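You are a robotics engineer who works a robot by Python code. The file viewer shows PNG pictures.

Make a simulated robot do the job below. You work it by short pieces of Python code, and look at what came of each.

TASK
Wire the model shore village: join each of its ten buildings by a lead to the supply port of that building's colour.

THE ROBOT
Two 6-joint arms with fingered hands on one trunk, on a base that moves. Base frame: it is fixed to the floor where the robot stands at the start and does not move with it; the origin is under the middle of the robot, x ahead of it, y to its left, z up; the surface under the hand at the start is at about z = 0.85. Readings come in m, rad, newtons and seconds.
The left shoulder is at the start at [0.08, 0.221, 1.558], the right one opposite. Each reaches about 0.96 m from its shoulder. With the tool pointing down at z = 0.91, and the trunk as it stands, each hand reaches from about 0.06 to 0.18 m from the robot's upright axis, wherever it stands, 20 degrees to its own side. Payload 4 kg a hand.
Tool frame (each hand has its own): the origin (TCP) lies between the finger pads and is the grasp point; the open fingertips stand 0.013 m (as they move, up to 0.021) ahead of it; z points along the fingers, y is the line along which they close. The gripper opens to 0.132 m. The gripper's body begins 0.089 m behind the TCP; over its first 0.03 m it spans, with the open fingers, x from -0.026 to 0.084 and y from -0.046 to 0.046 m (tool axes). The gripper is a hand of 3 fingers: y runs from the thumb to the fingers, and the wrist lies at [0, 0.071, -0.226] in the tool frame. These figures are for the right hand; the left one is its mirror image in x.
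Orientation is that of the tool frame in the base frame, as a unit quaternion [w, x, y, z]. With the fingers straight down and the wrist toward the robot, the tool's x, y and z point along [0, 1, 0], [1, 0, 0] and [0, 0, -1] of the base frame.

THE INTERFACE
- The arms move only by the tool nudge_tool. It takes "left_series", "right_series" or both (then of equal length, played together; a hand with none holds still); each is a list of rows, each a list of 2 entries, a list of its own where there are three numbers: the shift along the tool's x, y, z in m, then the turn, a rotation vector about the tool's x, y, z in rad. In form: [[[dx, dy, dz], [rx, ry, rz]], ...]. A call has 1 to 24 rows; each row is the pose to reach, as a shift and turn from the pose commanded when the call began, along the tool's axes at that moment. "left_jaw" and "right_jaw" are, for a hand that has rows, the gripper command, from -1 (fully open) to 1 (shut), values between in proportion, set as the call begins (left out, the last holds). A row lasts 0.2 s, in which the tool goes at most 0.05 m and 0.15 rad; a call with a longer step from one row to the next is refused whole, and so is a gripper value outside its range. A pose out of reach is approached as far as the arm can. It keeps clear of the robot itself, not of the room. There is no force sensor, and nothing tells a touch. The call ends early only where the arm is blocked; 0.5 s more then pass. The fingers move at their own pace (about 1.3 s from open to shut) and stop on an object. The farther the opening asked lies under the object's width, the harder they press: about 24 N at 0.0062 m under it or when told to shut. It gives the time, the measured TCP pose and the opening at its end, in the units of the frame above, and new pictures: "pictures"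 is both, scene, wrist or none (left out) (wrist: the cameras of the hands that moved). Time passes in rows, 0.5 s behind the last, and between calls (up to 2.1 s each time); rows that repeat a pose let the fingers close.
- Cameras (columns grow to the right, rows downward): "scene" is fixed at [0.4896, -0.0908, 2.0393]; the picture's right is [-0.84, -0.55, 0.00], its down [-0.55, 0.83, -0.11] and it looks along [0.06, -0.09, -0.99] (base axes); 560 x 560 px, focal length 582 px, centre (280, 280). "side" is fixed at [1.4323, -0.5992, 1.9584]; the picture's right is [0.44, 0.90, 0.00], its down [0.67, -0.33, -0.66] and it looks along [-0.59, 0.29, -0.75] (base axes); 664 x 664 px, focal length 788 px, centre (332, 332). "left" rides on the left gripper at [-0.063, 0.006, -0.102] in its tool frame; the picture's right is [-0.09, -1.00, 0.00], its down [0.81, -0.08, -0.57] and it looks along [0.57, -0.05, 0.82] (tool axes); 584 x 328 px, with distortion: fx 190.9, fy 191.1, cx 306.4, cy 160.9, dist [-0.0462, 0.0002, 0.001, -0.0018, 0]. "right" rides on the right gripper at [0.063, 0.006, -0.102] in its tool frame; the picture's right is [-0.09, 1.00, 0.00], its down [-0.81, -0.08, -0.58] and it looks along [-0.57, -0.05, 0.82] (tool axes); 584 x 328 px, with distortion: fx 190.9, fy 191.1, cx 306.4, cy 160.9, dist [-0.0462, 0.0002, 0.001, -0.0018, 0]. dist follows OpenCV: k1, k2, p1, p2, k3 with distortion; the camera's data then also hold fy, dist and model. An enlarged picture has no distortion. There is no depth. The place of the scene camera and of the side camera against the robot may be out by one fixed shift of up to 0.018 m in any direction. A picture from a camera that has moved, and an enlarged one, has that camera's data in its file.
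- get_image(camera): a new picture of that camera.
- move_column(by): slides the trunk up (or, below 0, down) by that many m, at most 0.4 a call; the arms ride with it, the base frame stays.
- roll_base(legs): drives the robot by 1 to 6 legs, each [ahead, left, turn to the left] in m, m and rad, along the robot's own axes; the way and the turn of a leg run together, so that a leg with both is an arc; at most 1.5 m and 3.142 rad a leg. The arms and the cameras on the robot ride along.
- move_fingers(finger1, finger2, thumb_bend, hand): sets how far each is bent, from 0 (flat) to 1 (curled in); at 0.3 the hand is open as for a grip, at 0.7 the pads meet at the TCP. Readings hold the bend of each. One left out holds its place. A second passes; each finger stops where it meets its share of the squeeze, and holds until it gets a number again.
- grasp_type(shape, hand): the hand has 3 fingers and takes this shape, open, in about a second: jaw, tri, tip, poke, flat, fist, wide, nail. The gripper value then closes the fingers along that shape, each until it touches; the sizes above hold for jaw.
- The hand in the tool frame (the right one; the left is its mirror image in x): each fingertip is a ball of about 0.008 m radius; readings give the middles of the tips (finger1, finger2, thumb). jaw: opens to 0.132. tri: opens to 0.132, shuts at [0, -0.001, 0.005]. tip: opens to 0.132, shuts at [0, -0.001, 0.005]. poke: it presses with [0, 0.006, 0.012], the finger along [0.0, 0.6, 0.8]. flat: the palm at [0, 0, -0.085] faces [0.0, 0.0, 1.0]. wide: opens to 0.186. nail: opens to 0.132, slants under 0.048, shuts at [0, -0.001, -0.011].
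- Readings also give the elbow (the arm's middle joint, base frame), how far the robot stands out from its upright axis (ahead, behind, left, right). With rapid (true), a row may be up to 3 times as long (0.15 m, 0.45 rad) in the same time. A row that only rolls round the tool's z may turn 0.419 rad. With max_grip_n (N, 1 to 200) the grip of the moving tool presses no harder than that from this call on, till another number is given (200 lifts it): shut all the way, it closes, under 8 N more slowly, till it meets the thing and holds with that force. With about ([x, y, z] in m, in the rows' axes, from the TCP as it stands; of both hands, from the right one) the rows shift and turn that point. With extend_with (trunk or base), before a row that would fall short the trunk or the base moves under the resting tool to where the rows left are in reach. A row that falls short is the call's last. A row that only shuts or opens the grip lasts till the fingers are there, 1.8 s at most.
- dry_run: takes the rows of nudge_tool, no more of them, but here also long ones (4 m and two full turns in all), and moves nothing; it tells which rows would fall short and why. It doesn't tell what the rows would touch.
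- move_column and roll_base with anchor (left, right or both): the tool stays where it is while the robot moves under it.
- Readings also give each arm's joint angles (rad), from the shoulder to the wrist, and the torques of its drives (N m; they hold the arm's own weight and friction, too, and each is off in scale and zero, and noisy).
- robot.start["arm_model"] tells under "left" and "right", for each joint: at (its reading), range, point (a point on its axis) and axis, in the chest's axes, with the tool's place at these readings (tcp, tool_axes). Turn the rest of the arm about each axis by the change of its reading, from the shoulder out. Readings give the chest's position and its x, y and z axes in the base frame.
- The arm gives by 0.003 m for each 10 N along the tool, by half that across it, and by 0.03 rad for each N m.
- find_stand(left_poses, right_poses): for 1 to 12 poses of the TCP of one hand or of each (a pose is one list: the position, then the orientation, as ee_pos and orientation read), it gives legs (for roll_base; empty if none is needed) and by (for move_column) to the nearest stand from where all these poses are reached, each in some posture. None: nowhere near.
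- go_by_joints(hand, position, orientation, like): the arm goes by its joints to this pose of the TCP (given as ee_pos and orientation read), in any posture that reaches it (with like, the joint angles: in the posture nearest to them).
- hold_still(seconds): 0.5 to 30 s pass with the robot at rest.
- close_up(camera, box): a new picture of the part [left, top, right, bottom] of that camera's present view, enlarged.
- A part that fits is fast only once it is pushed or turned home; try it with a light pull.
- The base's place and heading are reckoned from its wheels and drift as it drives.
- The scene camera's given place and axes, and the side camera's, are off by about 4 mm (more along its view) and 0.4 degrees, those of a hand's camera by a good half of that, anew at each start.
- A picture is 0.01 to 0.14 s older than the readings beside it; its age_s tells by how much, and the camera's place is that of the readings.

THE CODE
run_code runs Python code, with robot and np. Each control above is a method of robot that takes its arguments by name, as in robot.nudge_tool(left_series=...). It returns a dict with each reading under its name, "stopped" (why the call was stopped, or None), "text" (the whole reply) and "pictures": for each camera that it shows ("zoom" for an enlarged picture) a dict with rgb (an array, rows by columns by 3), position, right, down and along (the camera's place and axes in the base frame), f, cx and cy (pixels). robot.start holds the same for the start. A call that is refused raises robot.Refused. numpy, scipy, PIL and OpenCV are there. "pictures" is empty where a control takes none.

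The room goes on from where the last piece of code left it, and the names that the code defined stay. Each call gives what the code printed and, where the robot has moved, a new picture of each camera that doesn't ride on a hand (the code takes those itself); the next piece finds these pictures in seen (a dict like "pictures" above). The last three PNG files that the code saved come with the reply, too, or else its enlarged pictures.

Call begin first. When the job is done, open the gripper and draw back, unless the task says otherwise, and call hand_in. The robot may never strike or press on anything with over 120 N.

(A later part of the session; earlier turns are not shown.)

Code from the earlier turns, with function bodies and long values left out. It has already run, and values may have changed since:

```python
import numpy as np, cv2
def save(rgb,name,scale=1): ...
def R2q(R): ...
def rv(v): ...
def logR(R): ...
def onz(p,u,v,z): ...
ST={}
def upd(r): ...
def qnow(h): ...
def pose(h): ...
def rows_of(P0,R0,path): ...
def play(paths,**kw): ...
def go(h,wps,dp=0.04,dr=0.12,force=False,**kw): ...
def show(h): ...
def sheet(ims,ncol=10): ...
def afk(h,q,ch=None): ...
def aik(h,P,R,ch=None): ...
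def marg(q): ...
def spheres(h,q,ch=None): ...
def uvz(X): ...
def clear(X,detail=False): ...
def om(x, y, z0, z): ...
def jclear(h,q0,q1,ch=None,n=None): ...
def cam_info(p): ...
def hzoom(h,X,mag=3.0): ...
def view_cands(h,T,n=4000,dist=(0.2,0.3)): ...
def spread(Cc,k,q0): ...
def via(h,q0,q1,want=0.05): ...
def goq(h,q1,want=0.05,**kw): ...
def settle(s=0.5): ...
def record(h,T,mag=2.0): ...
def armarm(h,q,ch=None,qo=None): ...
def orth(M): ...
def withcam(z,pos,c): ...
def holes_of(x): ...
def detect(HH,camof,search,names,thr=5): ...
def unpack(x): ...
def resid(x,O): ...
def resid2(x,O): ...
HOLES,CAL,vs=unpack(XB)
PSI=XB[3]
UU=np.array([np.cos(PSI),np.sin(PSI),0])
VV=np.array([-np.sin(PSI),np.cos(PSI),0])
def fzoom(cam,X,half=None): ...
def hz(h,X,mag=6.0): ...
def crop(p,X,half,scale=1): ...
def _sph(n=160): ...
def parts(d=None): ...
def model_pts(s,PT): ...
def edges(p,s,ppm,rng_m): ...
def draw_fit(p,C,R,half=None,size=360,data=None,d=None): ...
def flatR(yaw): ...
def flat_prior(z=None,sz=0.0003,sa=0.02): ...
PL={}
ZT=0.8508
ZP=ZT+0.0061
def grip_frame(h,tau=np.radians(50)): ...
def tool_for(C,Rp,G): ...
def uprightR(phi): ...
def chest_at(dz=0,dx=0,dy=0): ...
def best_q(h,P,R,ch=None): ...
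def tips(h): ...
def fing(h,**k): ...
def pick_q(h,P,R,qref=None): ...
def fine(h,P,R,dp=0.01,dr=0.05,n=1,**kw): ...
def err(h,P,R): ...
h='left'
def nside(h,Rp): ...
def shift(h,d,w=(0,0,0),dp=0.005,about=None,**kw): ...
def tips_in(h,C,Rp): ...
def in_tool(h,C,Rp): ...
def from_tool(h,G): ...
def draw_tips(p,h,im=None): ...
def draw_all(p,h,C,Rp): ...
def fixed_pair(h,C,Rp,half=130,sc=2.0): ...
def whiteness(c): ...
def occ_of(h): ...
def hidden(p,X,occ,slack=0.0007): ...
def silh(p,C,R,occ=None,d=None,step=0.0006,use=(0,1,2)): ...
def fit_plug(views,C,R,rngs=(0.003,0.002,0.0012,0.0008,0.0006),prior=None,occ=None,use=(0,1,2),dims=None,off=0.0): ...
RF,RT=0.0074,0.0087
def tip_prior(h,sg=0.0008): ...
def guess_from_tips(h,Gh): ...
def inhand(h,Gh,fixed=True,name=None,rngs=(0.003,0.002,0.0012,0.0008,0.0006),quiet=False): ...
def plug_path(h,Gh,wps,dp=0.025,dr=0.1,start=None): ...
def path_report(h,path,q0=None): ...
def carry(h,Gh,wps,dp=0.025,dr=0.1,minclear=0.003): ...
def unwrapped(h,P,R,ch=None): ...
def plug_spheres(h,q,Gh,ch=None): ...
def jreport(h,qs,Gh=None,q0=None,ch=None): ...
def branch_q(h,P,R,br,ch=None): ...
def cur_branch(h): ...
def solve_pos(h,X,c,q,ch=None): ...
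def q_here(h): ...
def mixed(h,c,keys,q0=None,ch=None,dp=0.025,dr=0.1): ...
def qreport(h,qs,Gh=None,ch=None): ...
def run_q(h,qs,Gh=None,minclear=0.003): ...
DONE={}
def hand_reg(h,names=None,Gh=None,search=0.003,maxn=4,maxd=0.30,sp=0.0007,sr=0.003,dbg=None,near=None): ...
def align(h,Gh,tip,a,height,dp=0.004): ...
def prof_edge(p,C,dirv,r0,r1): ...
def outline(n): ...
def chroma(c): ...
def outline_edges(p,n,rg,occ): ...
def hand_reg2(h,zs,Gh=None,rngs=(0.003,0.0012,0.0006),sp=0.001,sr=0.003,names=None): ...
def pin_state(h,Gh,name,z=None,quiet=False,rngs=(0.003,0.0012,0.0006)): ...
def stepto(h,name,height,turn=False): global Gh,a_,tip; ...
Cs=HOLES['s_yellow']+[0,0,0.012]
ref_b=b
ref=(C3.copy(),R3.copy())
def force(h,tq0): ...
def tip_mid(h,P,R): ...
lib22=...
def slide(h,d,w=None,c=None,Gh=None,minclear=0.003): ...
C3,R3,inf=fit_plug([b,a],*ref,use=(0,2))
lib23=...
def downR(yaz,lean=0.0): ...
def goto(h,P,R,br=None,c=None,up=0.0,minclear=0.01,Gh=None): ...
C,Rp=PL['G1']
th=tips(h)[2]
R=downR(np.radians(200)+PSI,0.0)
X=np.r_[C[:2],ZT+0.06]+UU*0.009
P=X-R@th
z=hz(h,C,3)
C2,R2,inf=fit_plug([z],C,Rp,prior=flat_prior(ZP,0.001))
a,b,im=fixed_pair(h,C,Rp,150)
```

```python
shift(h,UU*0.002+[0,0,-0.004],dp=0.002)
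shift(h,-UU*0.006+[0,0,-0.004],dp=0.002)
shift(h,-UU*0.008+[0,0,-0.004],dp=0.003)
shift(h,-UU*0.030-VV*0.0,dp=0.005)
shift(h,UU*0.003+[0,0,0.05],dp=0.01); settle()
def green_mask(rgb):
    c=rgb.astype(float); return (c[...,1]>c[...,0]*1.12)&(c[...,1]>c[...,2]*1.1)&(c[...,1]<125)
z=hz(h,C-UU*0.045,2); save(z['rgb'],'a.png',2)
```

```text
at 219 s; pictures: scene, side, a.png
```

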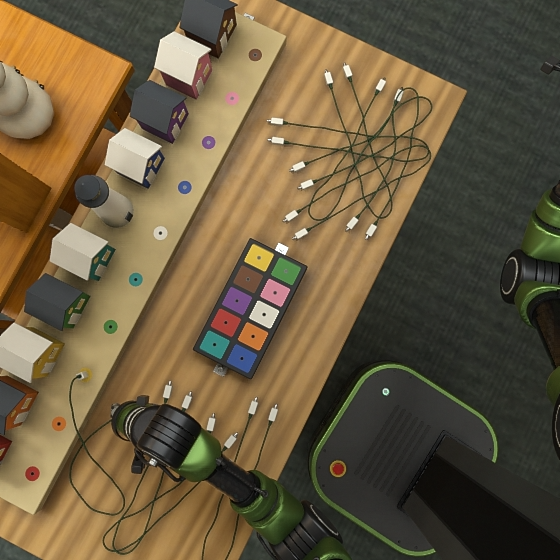

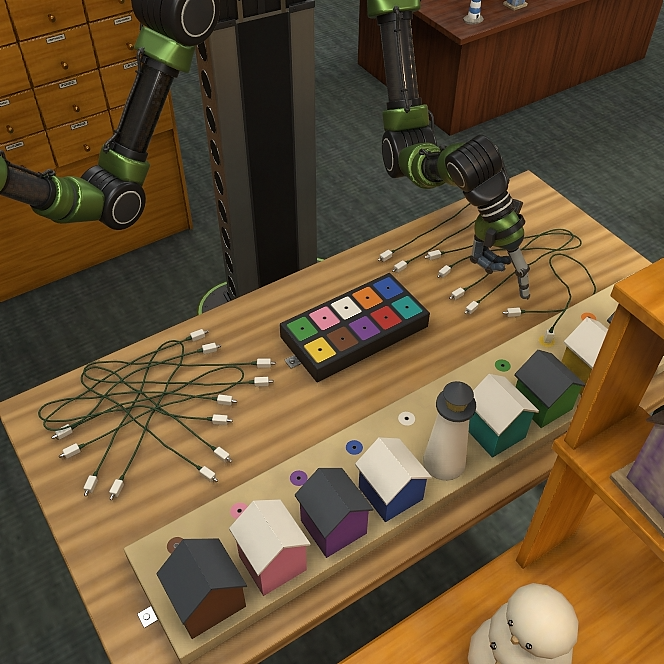

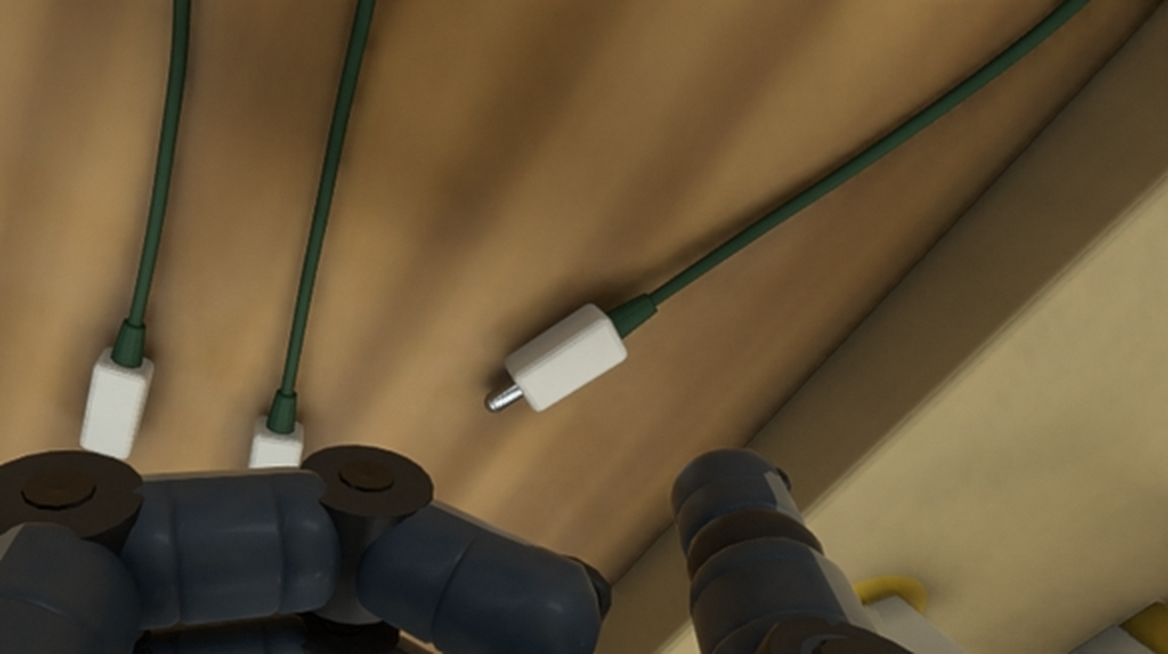

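```python
lib24=r'''
def yaw_of(R): return np.arctan2(R[1,0],R[0,0])
def plug_from_px(p,body,pin,z=None,views=None):
    z=z or ZP; B=onz(p,*body,z); A=onz(p,*pin,z); R=flatR(np.arctan2(A[1]-B[1],A[0]-B[0]))
    C,R,inf=fit_plug(views or [p],B,R,(0.004,0.003,0.002,0.001,0.0008),flat_prior(z,0.0005,0.05)); return C,R,inf
def relocate(n,C=None,R=None,cams=('scene','side'),rngs=(0.005,0.003,0.002,0.0012,0.0008),flat=True):
    C=PL[n][0] if C is None else C; R=PL[n][1] if R is None else R
    vs=[crop(fzoom(c,C),C,130) for c in cams]
    C,R,inf=fit_plug(vs,C,R,rngs,flat_prior(None if len(cams)>1 else ZP,0.0005,0.15 if flat else 1.0)); PL[n]=(C,R)
    print(n,'uvz',np.round(uvz(C),4),'yaw(uv)',round(np.degrees(yaw_of(R)-PSI),1),'pitch,roll',np.round(np.degrees([R[2,0],R[2,1]]),1),inf['per'])
    return np.hstack([draw_fit(v,C,R,size=300) for v in vs])
def pick_pose(h,C,Rp,tau=50,back=0.001):
    G=grip_frame(h,np.radians(tau)); Rf=flatR(yaw_of(Rp))
    return tool_for(np.r_[C[:2],C[2]+0.0028]-back*Rf[:,0],Rf,G)
def options(h,n,name,tau=50,ch=None,phis=range(105,271,15)):
    P,R=pick_pose(h,*PL[n],tau); G=grip_frame(h,np.radians(tau))
    for br in'AB':
        q=branch_q(h,P,R,br,ch)
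        if q is None: print('pick unreachable'); return
        X=spheres(h,q,ch); c=clear(X[[1,2,3,4,6,7,8,9,10,11,12,13,14,15,16,17,18,19,20,21,22,23]],True)
        print(br,'pick',np.round(q,2),'marg',round(marg(q),2),'clear',round(c[0],4),c[1:])
        if marg(q)<0.04: continue
        for ph in phis:
            q2=branch_q(h,*tool_for(HOLES[name]+[0,0,0.014],uprightR(np.radians(ph)+PSI),G),br,ch); q3=branch_q(h,*tool_for(HOLES[name]+[0,0,0.07],uprightR(np.radians(ph)+PSI),G),br,ch)
            if q2 is None or q3 is None: continue
            if min(marg(q2),marg(q3))>0.05 and np.abs(q2[3:]-q[3:]).max()<3.0: print('    phi',ph,np.round(q2,2),'marg',round(min(marg(q2),marg(q3)),2),'clear',round(clear(spheres(h,q2,ch)).min(),4),'armarm',round(armarm(h,q2,ch),2))
'''
open('/workdir/lib24.py','w').write(lib24); exec(lib24)
C,Rp,inf=plug_from_px(z,(567/2,358/2),(493/2,403/2)); PL['G1']=(C,Rp); im=relocate('G1',cams=('side',)); save(im,'a.png')
options('left','G1','p_yellow')
```

```text
G1 uvz [0.6948 0.107  0.8573] yaw(uv) -117.4 pitch,roll [-0.5 -0.1] {0: (184, 204)}
A pick [ 0.21  0.7   1.01  0.73 -1.4  -3.  ] marg 0.0 clear -0.0091 ('board', np.int64(1))
B pick [ 0.21  0.7   1.01 -2.41  1.4   0.14] marg 0.45 clear -0.0091 ('board', np.int64(1))
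    phi 105 [-0.41  0.62  1.21 -2.    1.59 -1.98] marg 0.36 clear 0.005 armarm 0.35
    phi 120 [-0.46  0.5   1.41 -2.11  1.36 -1.77] marg 0.57 clear 0.005 armarm 0.35
    phi 135 [-0.53  0.42  1.54 -2.3   1.13 -1.54] marg 0.52 clear 0.005 armarm 0.35
    phi 150 [-0.62  0.38  1.59 -2.6   0.94 -1.23] marg 0.22 clear 0.005 armarm 0.32
at 219 s; pictures: a.png
```

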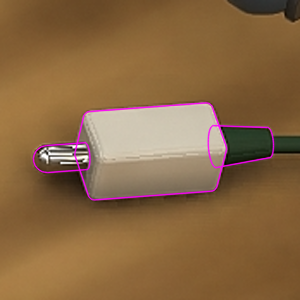

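```python
C,Rp=PL['G1']; P,R=pose(h); th=tips(h)[2]
X=np.r_[C[:2],ZT+0.0095]-Rp[:,0]*0.022+Rp[:,1]*0.015; X[2]=ZT+0.0095; print(uvz(X))
go(h,[(X+[0,0,0.04]-R@th,R)],0.02); go(h,[(X+[0,0,0.008]-R@th,R)],0.01); settle()
P,R=pose(h); print(uvz(P+R@th))
z=hz(h,C,3); C2,R2,inf=fit_plug([z],C,Rp,prior=flat_prior(ZP,0.001)); t=tips_in(h,C2,R2)[2]; print(C2-C,inf['per'],t*1000)
shift(h,[0,0,0.0035-t[2]],dp=0.003)
shift(h,-UU*0.036-VV*0.004,dp=0.005)
shift(h,UU*0.003+[0,0,0.05],dp=0.01); settle()
z=hz(h,C-UU*0.02,2); save(z['rgb'],'a.png',2)
```

```text
[0.7183 0.1197 0.8603]
[0.7191 0.1189 0.8671]
[-0.0009  0.0001  0.0006] {0: (177, 203)} [-21.8349  16.4655  10.0544]
at 227 s; pictures: scene, side, a.png
```

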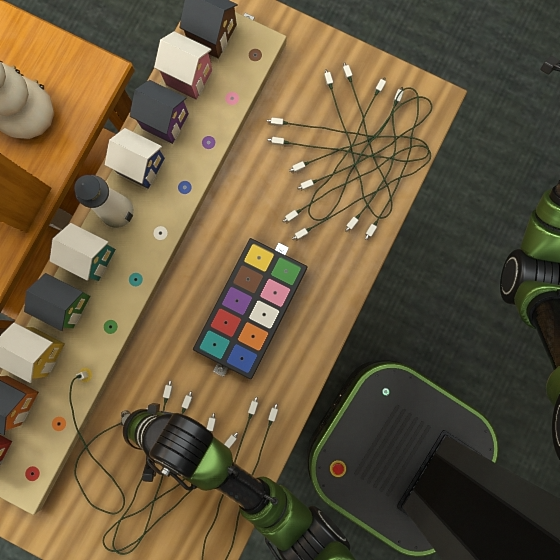

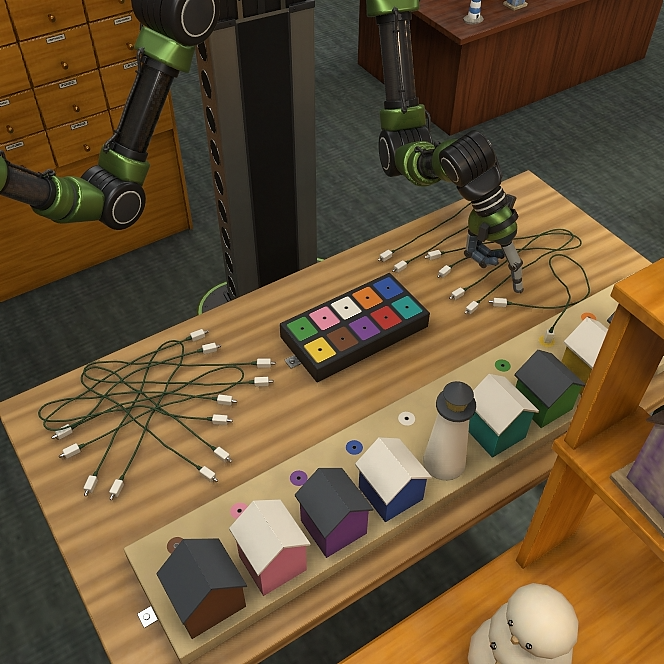

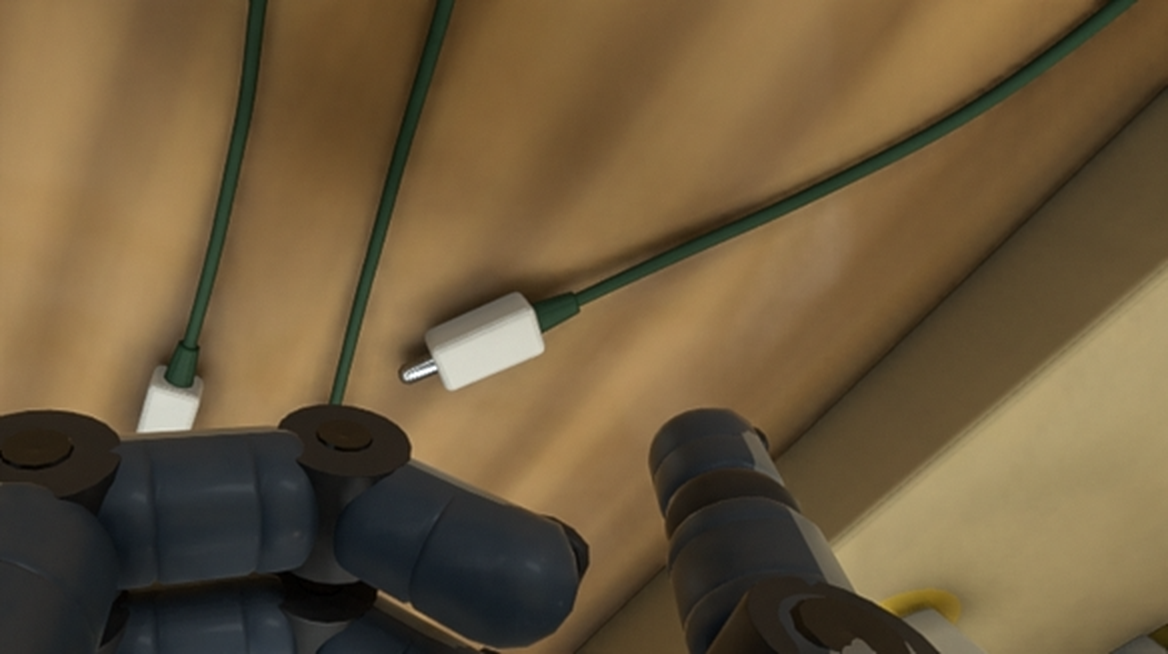

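```python
C,Rp,inf=plug_from_px(z,(485/2,342/2),(403/2,375/2)); PL['G1']=(C,Rp); im=relocate('G1',cams=('side',)); 
for tau in(50,45,40):
    print('tau',tau); options('left','G1','p_yellow',tau,phis=(135,150,160))
```

```text
G1 uvz [0.6607 0.102  0.857 ] yaw(uv) -127.4 pitch,roll [1.2 0.3] {0: (189, 207)}
tau 50
A pick [ 0.2   0.67  1.05  0.76 -1.52 -3.1 ] marg -0.1 clear 0.0038 ('table', np.int64(0))
B pick [ 0.2   0.67  1.05 -2.38  1.52  0.04] marg 0.48 clear 0.0038 ('table', np.int64(0))
    phi 135 [-0.53  0.42  1.54 -2.3   1.13 -1.54] marg 0.52 clear 0.005 armarm 0.35
    phi 150 [-0.62  0.38  1.59 -2.6   0.94 -1.23] marg 0.22 clear 0.005 armarm 0.32
tau 45
A pick [ 0.18  0.64  1.15  0.69 -1.52 -3.09] marg -0.09 clear 0.0054 ('table', np.int64(0))
B pick [ 0.18  0.64  1.15 -2.45  1.52  0.05] marg 0.42 clear 0.0054 ('table', np.int64(0))
    phi 135 [-0.53  0.38  1.56 -2.25  1.06 -1.63] marg 0.56 clear 0.0049 armarm 0.35
    phi 150 [-0.63  0.34  1.61 -2.57  0.85 -1.31] marg 0.24 clear 0.0049 armarm 0.32
tau 40
A pick [ 0.16  0.61  1.23  0.62 -1.51 -3.09] marg -0.09 clear 0.0068 ('table', np.int64(0))
B pick [ 0.16  0.61  1.23 -2.52  1.51  0.05] marg 0.35 clear 0.0068 ('table', np.int64(0))
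    phi 135 [-0.52  0.34  1.57 -2.18  0.99 -1.74] marg 0.61 clear 0.0027 armarm 0.36
    phi 150 [-0.63  0.3   1.62 -2.52  0.75 -1.4 ] marg 0.26 clear 0.0027 armarm 0.32
at 227 s; pictures: 368_zoom.png
```

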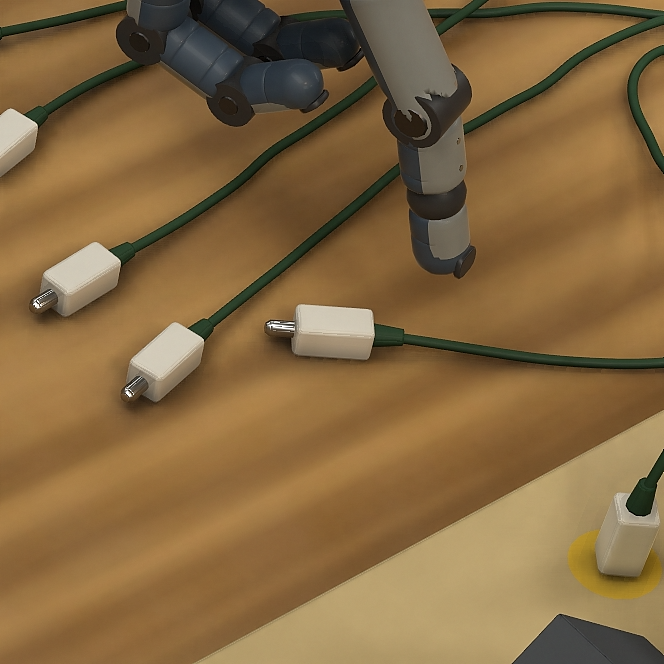

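```python
lib25=r'''
def seven(q): return [float(q[0]),float(q[1]),0.0,float(q[2]),float(q[3]),float(q[4]),float(q[5])]
def pinch_ready(h):
    t=tips(h)
    if t[1,2]>-0.04 or t[0,2]<-0.005:
        fing(h,thumb_bend=0.4); fing(h,finger1=0.6,finger2=1.0); fing(h,finger1=0.6,finger2=1.0)
    fing(h,finger1=0.6,thumb_bend=0.62); return fing(h,thumb_bend=0.675)
def flip_to(h,q):
    P,R=afk(h,q)[:2]
    r=upd(robot.go_by_joints(hand=h,position=[float(x) for x in P],orientation=R2q(R),like=seven(q))); print('flip',r['stopped'],qnow(h),q); return r
'''
open('/workdir/lib25.py','w').write(lib25); exec(lib25)
slide(h,np.array([-0.05,0.1,0.22])); print(pinch_ready(h)); show(h)
Pp,Rp_=pick_pose(h,*PL['G1']); qB=branch_q(h,np.array([0.6,0.25,1.12]),Rp_,'B'); print(qB,jreport(h,[qB]))
```

```text
[[-0.0115  0.0234  0.0058]
 [ 0.0114 -0.0214 -0.0445]
 [-0.0002 -0.0136  0.0057]]
left P [0.5504 0.2551 1.1358] x [ 0.4697 -0.8005  0.3724] y [-0.6334 -0.5994 -0.4895] z [ 0.615  -0.0059 -0.7885] w 0.025 q [-0.016  0.372  2.546 -0.407 -1.662 -2.648]
[ 0.3429  0.8634  1.4796 -2.2296  2.0392  0.4153] {'clear': (0.063, 'table', np.int64(18)), 'plug': (9.0,), 'armarm': 0.391, 'track': [[0.569, 0.192, 1.136], [0.668, 0.25, 1.276], [0.694, 0.239, 1.409], [0.707, 0.141, 1.439], [0.723, 0.071, 1.336], [0.702, 0.093, 1.194], [0.624, 0.181, 1.12]]}
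at 235 s; pictures: scene, side
```

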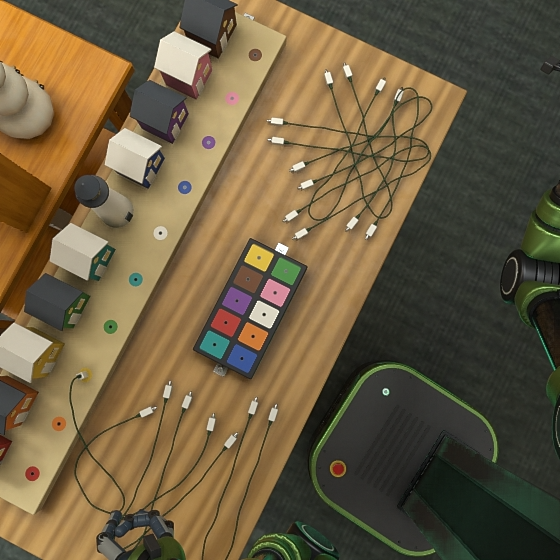

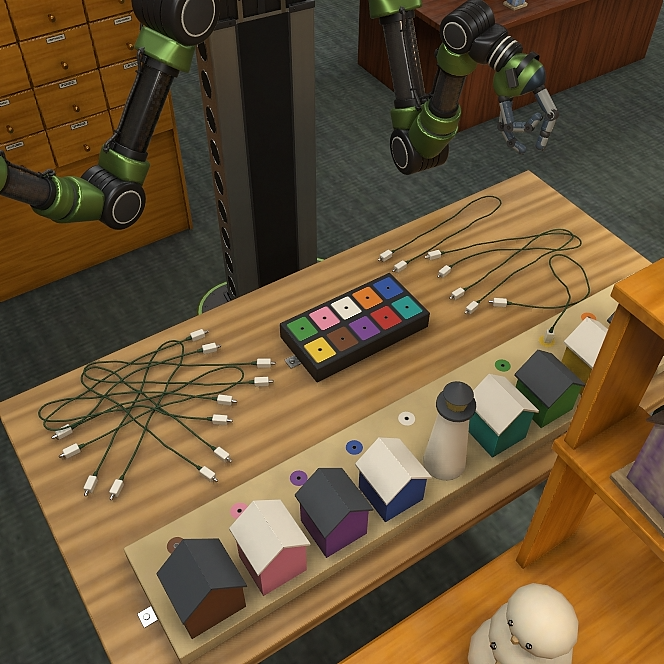

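```python
qB=np.array([0.3,0.75,1.45,-2.25,1.8,0.3]); print(afk(h,qB)[0],jreport(h,[qB]))
im=relocate('G1')
r=flip_to(h,qB); print(r['text'][:200]); show(h); print(ST['chest position'])
save(im,'a.png')
```

```text
[0.6341 0.2167 1.054 ] {'clear': (0.063, 'table', np.int64(18)), 'plug': (9.0,), 'armarm': 0.391, 'track': [[0.569, 0.192, 1.136], [0.666, 0.248, 1.253], [0.707, 0.244, 1.375], [0.73, 0.162, 1.402], [0.752, 0.078, 1.301], [0.732, 0.077, 1.155], [0.654, 0.145, 1.054]]}
G1 uvz [0.6608 0.102  0.8571] yaw(uv) -128.5 pitch,roll [0.2 3.4] {0: (153, 200), 1: (193, 210)}
Traceback (most recent call last):
  File "code52", line 4, in <module>
    r=flip_to(h,qB); print(r['text'][:200]); show(h); print(ST['chest position'])
Refused: it found no way there; nothing moved
at 235 s; pictures: scene, side, 376_zoom.png, 377_zoom.png
```

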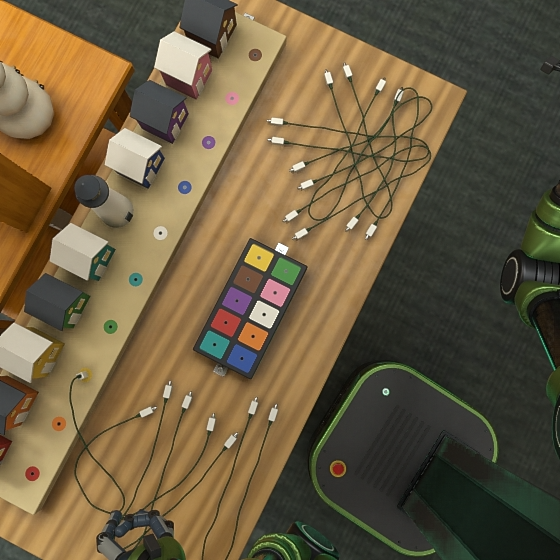

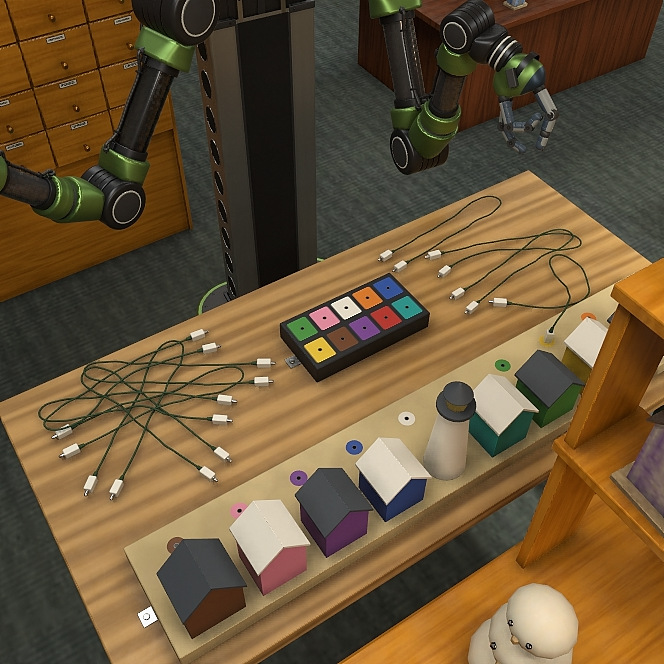

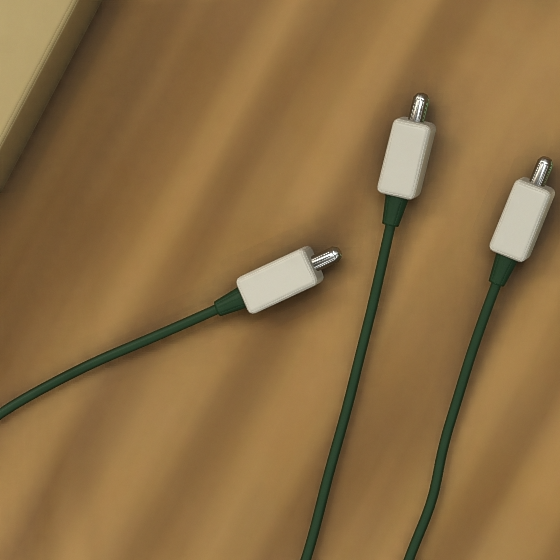

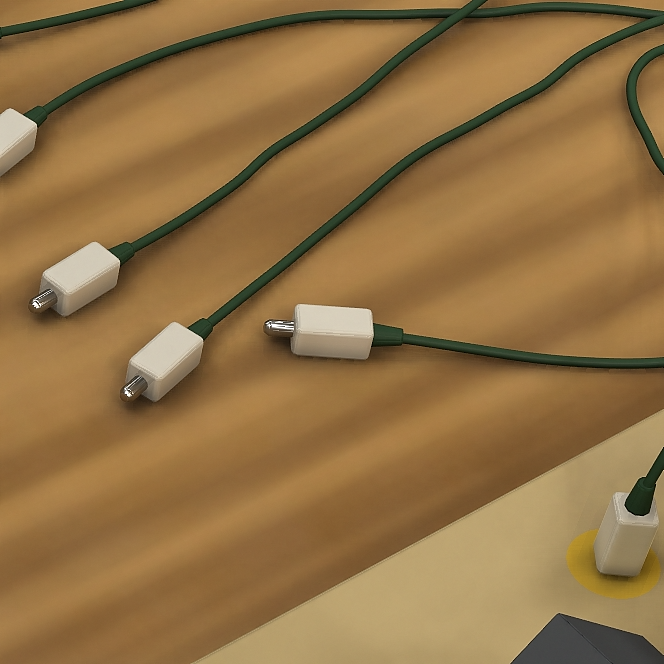

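```python
lib26=r'''
def jrun(h,qs,minclear=0.03,dq=0.14):
    qs=[np.array(q,float) for q in qs]; rep=jreport(h,qs,q0=q_here(h))
    if rep['clear'][0]<minclear or rep['armarm']<0.04: raise RuntimeError(str(rep))
    q=q_here(h); out=[]
    for q1 in qs:
        n=max(1,int(np.ceil(np.abs(q1-q).max()/dq)))
        while True:
            ps=[afk(h,q+(q1-q)*k/n)[:2] for k in range(n+1)]
            if all(np.linalg.norm(a[0]-b[0])<=0.04 and np.linalg.norm(logR(a[1].T@b[1]))<=0.12 for a,b in zip(ps,ps[1:])): break
            n+=1
        out+=ps[1:]; q=q1
    return play({h:out})
'''
open('/workdir/lib26.py','w').write(lib26); exec(lib26)
w1=np.array([0.3,0.5,1.55,-1.3,-0.4,-1.0]); w2=w1.copy(); w2[4]=0.4
print(jreport(h,[w1,w2,qB]))
jrun(h,[w1]); print(qnow(h)); jrun(h,[w2]); print(qnow(h))
if qnow(h)[4]>0.2: jrun(h,[qB]); print(qnow(h))
```

```text
{'clear': (0.063, 'table', np.int64(18)), 'plug': (9.0,), 'armarm': 0.391, 'track': [[0.569, 0.192, 1.136], [0.707, 0.289, 1.161], [0.81, 0.362, 1.165], [0.859, 0.316, 1.146], [0.826, 0.187, 1.154], [0.749, 0.106, 1.1], [0.654, 0.145, 1.054]]}
[ 0.305  0.487  1.574 -1.258 -0.405 -1.037]
[ 0.3    0.492  1.566 -1.089 -0.017 -1.213]
at 240 s; pictures: scene, side
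```

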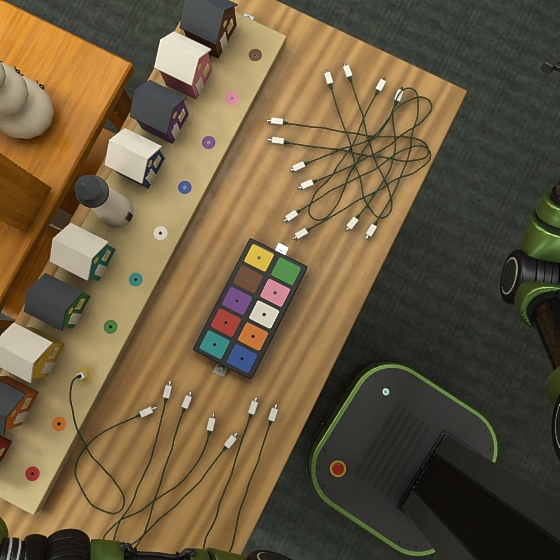

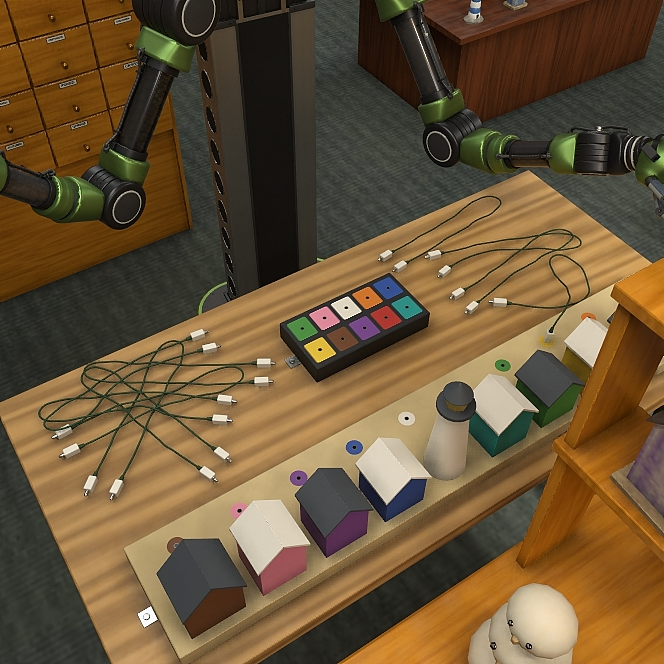

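```python
print(ST['text'])
```

```text
t: 240.0
left_ee_pos: [0.8212, 0.3806, 1.1492]
left_orientation: [-0.224, 0.623, -0.353, 0.661]
left_grip_width: 0.0249
left_shape: fingers
left_bend: [0.6, 1.0, 0.68]
left_fingertips: [[-0.0115, 0.0234, 0.0058], [0.0114, -0.0214, -0.0445], [-0.0002, -0.0136, 0.0057]]
left_joint angles: [0.3, 0.492, 0.0, 1.566, -1.089, -0.017, -1.213]
left_joint torques: [-0.8, 21.96, 0.03, 8.09, 0.11, 0.64, 0.04]
left_elbow: [0.2802, 0.2812, 0.9775]
left hand out of reach, approached as far as the arm can: row 4 (row 4: the arm can't take that pose from this posture; short by 0.015 m and 0.07 rad)
right_ee_pos: [0.3506, -0.8361, 1.0666]
right_orientation: [0.55, 0.808, 0.172, 0.12]
right_grip_width: 0.0178
right_shape: fingers
right_bend: [0.66, 1.0, 0.66]
right_fingertips: [[0.0127, 0.0151, 0.0049], [-0.012, -0.0217, -0.0434], [0.0003, -0.0154, 0.0047]]
right_joint angles: [1.166, 0.546, 0.0, 1.855, 0.014, -1.901, -0.009]
right_joint torques: [0.86, 17.48, 0.74, 6.44, 0.12, 0.56, 0.48]
right_elbow: [0.1706, -0.4299, 0.9886]
left joints allow a turn about the tool's z of: [2.967, -6.283]
trunk travel left (down, up): [-0.541, 0.299]
robot x, y, heading: [-0.0017, 0.0036, 0.0]
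stands out: [0.842, 0.29, 0.471, 0.853]
chest position: [0.0025, -0.0018, 1.2904]
chest axes: [[1.0, 0.0, -0.0024], [0.0, 1.0, 0.0009], [0.0024, -0.0009, 1.0]]
at 240 s; pictures: none, as the robot has not moved
```

```python
lib27=r'''
def upd(r):
    for k in [k for k in ST if 'out of reach' in k or 'blocked' in k]: del ST[k]
    for k,v in r.items():
        if k!='pictures': ST[k]=v
    return r
class Halt(Exception): pass
def play(paths,**kw):
    n=max(len(p) for p in paths.values())
    paths={h:p+[p[-1]]*(n-len(p)) for h,p in paths.items()}
    base={h:pose(h) for h in paths}
    for i in range(0,n,24):
        a={h+'_series':rows_of(*base[h],p[i:i+24]) for h,p in paths.items()}
        r=upd(robot.nudge_tool(**a,**kw))
        odd=[l for l in r['text'].split('\n') if 'out of reach' in l or 'short' in l or 'block' in l or 'stopp' in l]
        if r['stopped'] or odd: raise Halt(f"{r['stopped']} {odd}")
        base={h:p[min(i+23,n-1)] for h,p in paths.items()}
    return r
'''
open('/workdir/lib27.py','w').write(lib27); exec(lib27)
flip_to(h,w2); print(ST['chest position'])
if qnow(h)[4]>0.2: jrun(h,[qB]); print(qnow(h))
```

```text
flip None [ 0.302  0.49   1.578 -1.358  0.398 -0.935] [ 0.3   0.5   1.55 -1.3   0.4  -1.  ]
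[0.0025, -0.0018, 1.2904]
[ 0.302  0.737  1.489 -2.25   1.819  0.311]
at 245 s; pictures: scene, side
```

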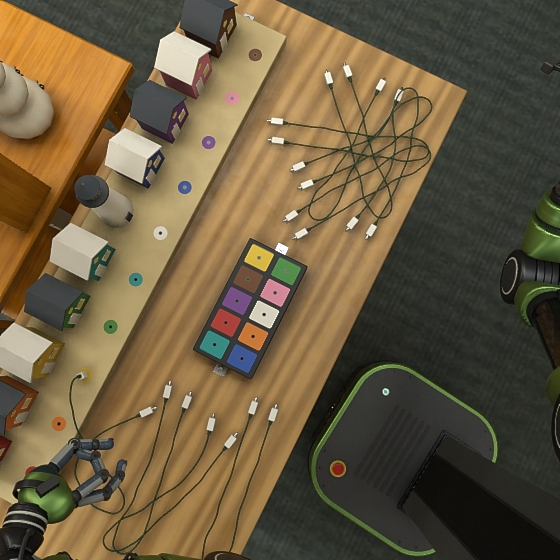

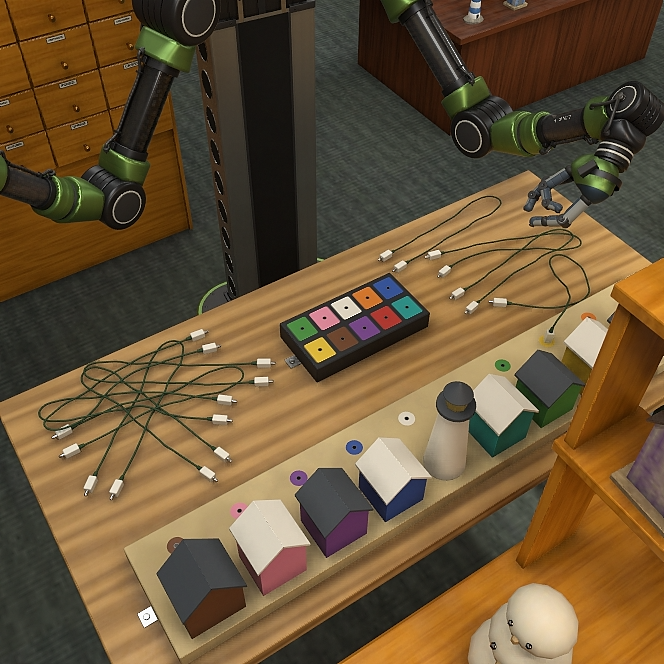

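```python
lib28=r'''
def nside(h,Rp): return Rp[:,1]*(-1 if h=='left' else 1)
def look_flat(h,C,Rp,C0,rngs=(0.003,0.002,0.0012,0.0008,0.0006)):
    z=hz(h,C,4); a=Rp[:,0].copy(); r0=Rp.copy()
    pr=lambda c,r: np.r_[(r[2,0]-r0[2,0])/0.02,(r[2,1]-r0[2,1])/0.02,((c-C0)@a)/0.0005]
    C2,R2,inf=fit_plug([z],C,Rp,rngs,prior=pr,occ=occ_of(h)); inf['z']=z
    return C2,R2,inf
def approach(h,n,tau=50,up=0.98,back=0.001):
    C,Rp=PL[n]; Rf=flatR(yaw_of(Rp)); ns=nside(h,Rf); Pg,R=pick_pose(h,C,Rp,tau,back); G=grip_frame(h,np.radians(tau))
    P=Pg-0.004*ns+[0,0,0.035]
    goto(h,P,R,c=G[0],up=up,minclear=0.004); go(h,[(P-[0,0,0.022],R)],0.008); settle()
    C2,R2,inf=look_flat(h,C,Rp,C,(0.004,0.003,0.002,0.0012,0.0008,0.0006)); t=tips_in(h,C2,R2)
    print('approach: fit-map',np.round((C2-C)*1000,1),np.round(np.degrees(logR(R2@Rp.T)),1),inf['per'],'thumb',np.round(t[2]*1000,1))
    if inf['inl']<35: raise Halt('poor fit')
    return C2,R2,draw_all(inf['z'],h,C2,R2)
def thumb_err(h,C2,R2,gap,hz_,back):
    P,R=pose(h); Rf=flatR(yaw_of(R2)); ns=nside(h,Rf)
    return C2-back*Rf[:,0]-ns*(0.006+RT+gap)+[0,0,hz_]-(P+R@tips(h)[2])
def grab(h,n,C2,R2,tau=50,back=0.001,sq=0.71,low=0.0024):
    C,Rp=PL[n]; ims=[]
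    e=thumb_err(h,C2,R2,0.0025,0.0045,back); shift(h,[e[0],e[1],0],dp=0.003); shift(h,[0,0,e[2]],dp=0.003); settle()
    C2,R2,inf=look_flat(h,C2,R2,C); e=thumb_err(h,C2,R2,0.0005,low,back); print('  last step',np.round(e*1000,1),inf['per']); 
    if np.linalg.norm(e)>0.007: raise Halt('large last step')
    shift(h,e,dp=0.002); settle()
    C2,R2,inf=look_flat(h,C2,R2,C,(0.0015,0.001,0.0006)); e=thumb_err(h,C2,R2,0.0005,low,back); print('  left over',np.round(e*1000,1),inf['per']); ims.append(draw_all(inf['z'],h,C2,R2))
    if abs(e[2])>0.0006 or np.linalg.norm(e)>0.0015: shift(h,e*[1,1,1],dp=0.002)
    G0=in_tool(h,C2,R2)
    fing(h,finger1=sq,thumb_bend=sq); settle(); print('  closed',tips(h)[[0,2]].ravel(),ST[h+'_bend'])
    G1,inf=inhand(h,G0,fixed=False); ims.append(inf['im'])
    return G1,ims
def lift(h,Gh,dz=0.04,fixed=True):
    shift(h,[0,0,dz],dp=0.008); settle(); print('  lifted',tips(h)[[0,2]].ravel())
    return inhand(h,Gh,fixed=fixed)
'''
open('/workdir/lib28.py','w').write(lib28); exec(lib28)
C2,R2,im=approach(h,'G1'); Gh,ims=grab(h,'G1',C2,R2); Gh,inf=lift(h,Gh)
save(sheet([im]+ims,2),'a.png'); save(inf['im'],'b.png')
```

```text
approach: fit-map [-1.4  2.  -0. ] [ 1.2  3.1 -0.9] {0: (120, 148)} thumb [-0.4 18.1 14.5]
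  last step [-1.8 -0.2 -1.6] {0: (112, 139)}
  left over [-3.2 -1.  -1.7] {0: (111, 138)}
  closed [-0.0119  0.0134  0.0076  0.0008 -0.0097  0.0068] [0.67, 1.0, 0.7]
inhand [-9.   1.   8.6] turn vs last [ 1.1  0.3 -6.2] tips [  3.  -12.1   2.9] [-0.9 14.   4.2] {0: (98, 111)} O [0. 0. 0.] axis [-0.651 -0.759  0.013]
  lifted [-0.0122  0.0118  0.0067  0.0003 -0.0124  0.0085]
inhand [-9.1 -0.3  9.3] turn vs last [-1.3  0.4 -0.5] tips [  1.6 -12.2   3.4] [-1.1 14.9  3.1] {0: (89, 115), 1: (112, 147), 2: (96, 114)} O [-1.2 -1.2 -0.5] axis [-0.66  -0.751  0.009]
at 259 s; pictures: scene, side, a.png, b.png
```

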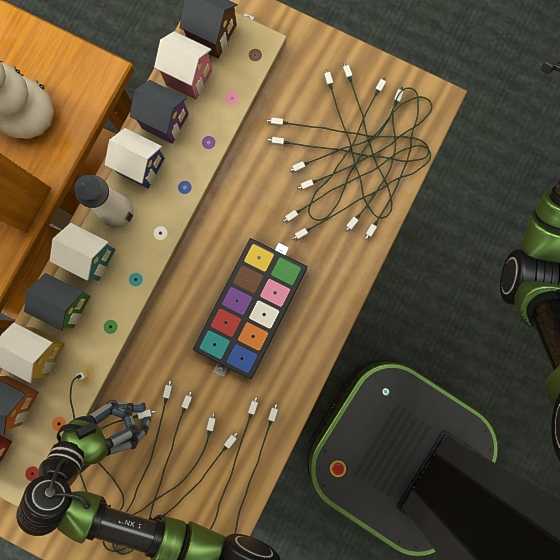

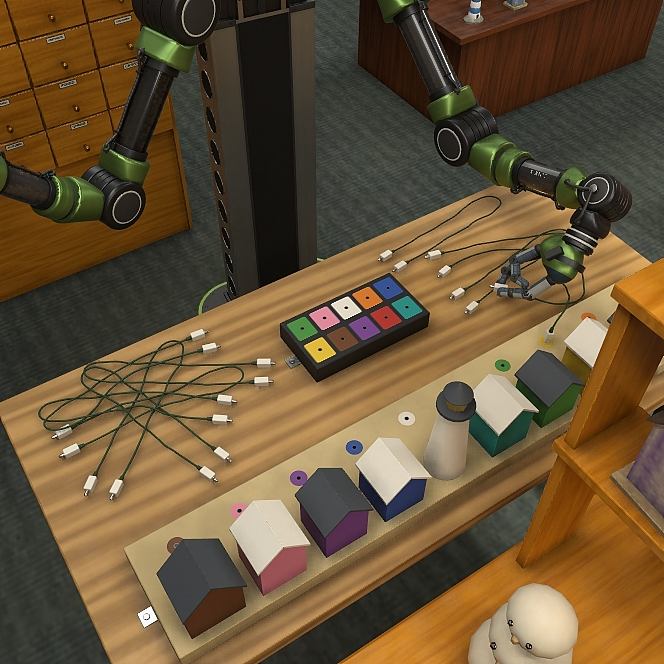

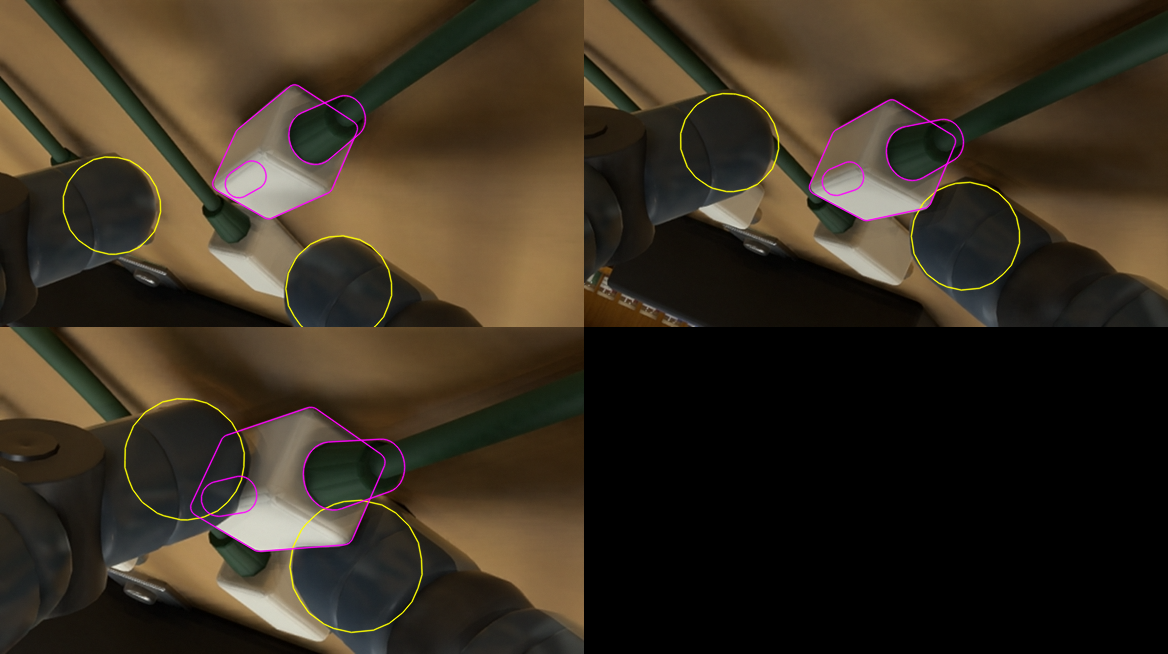

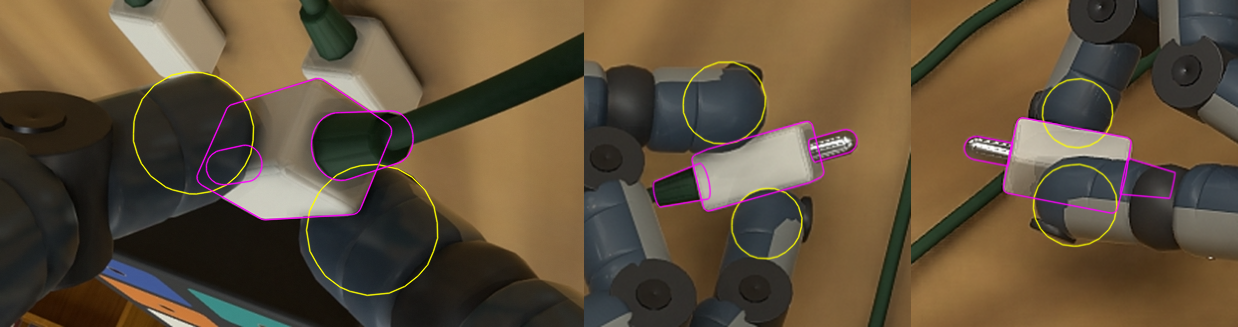

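```python
ims=[]
for f1,tb in((0.74,0.73),(0.78,0.73)):
    fing(h,finger1=f1,thumb_bend=tb); settle(); t=tips(h); print(f1,tb,t[[0,2]].ravel(),ST[h+'_bend'],np.linalg.norm(t[0]-t[2]))
    Gh,inf=inhand(h,Gh,fixed=True); ims.append(inf['im'])
    if np.linalg.norm(t[0]-t[2])<0.025: break
save(np.vstack(ims),'a.png')
```

```text
0.74 0.73 [-0.012   0.019   0.0085  0.0005  0.0001 -0.0019] [0.63, 1.0, 0.81] 0.0249323083568289
inhand [-11.2   6.2   8.6] turn vs last [ 5.  -3.8 19.4] tips [  1.3 -11.9   4.4] [-0.1 11.7 12.1] {0: (68, 95), 1: (48, 81), 2: (44, 65)} O [-0.1  1.1  0.8] axis [-0.372 -0.924  0.083]
at 260 s; pictures: scene, side, a.png
```

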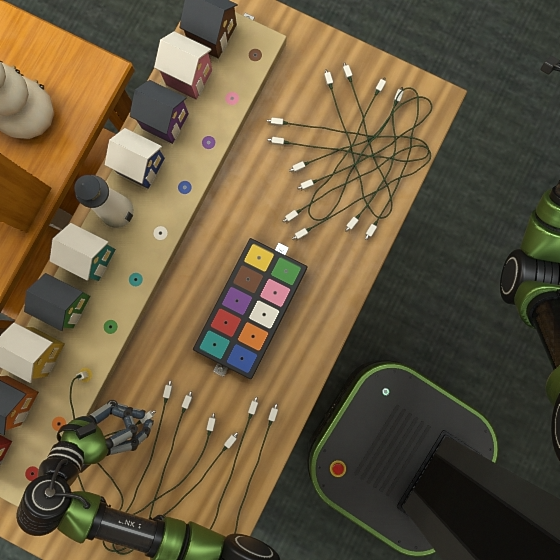

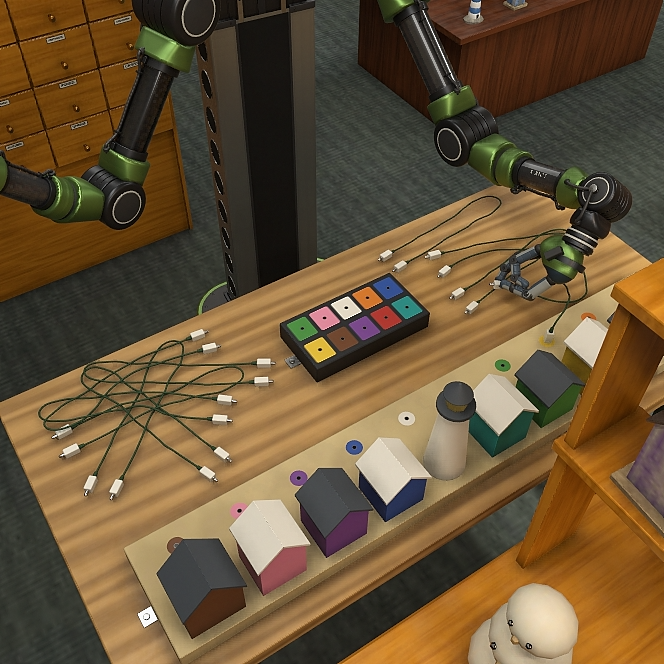

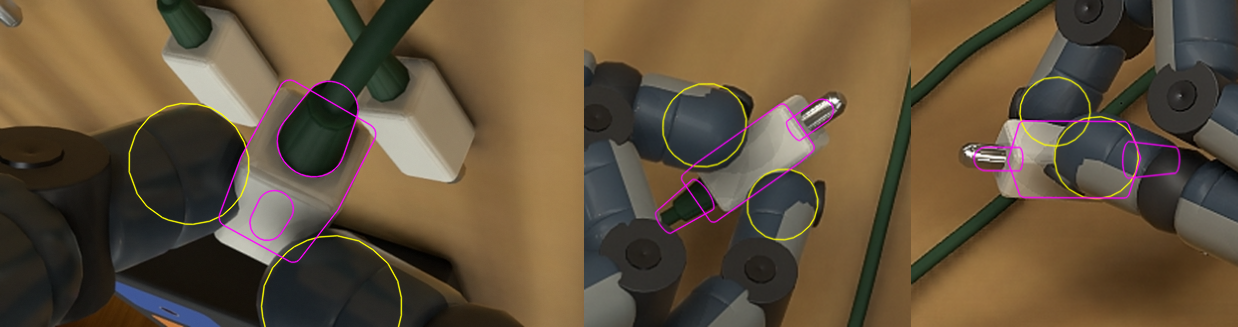

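```python
C,Rp=from_tool(h,Gh); print(uvz(C),Rp[2])
shift(h,UU*0.018+[0,0,0],dp=0.005)
shift(h,[0,0,ZP+0.002-C[2]],dp=0.005); settle()
print(fing(h,finger1=0.55,thumb_bend=0.64))
shift(h,[0,0,0.04],dp=0.01); print(pinch_ready(h)); settle()
C=C+UU*0.018; C[2]=ZP; PL['G1']=(C,flatR(yaw_of(Rp))); im=relocate('G1'); save(im,'a.png'); options('left','G1','p_yellow',50,phis=(135,150,160))
```

```text
[0.6521 0.1049 0.8954] [0.0833 0.0608 0.9947]
[[-0.013   0.0325  0.0063]
 [ 0.0123 -0.0222 -0.0433]
 [-0.0003 -0.0204  0.0059]]
[[-0.0118  0.025   0.0041]
 [ 0.0123 -0.0222 -0.0433]
 [ 0.0004 -0.0142  0.0041]]
G1 uvz [0.6698 0.1036 0.8571] yaw(uv) -126.7 pitch,roll [ 0.3 -3.5] {0: (161, 202), 1: (174, 207)}
A pick [ 0.2   0.7   1.01  0.76 -1.5  -3.11] marg -0.11 clear 0.0039 ('table', np.int64(0))
B pick [ 0.2   0.7   1.01 -2.38  1.5   0.03] marg 0.48 clear 0.0039 ('table', np.int64(0))
    phi 135 [-0.53  0.42  1.54 -2.3   1.13 -1.54] marg 0.52 clear 0.005 armarm 0.35
    phi 150 [-0.62  0.38  1.59 -2.6   0.94 -1.23] marg 0.22 clear 0.005 armarm 0.32
at 269 s; pictures: scene, side, a.png
```

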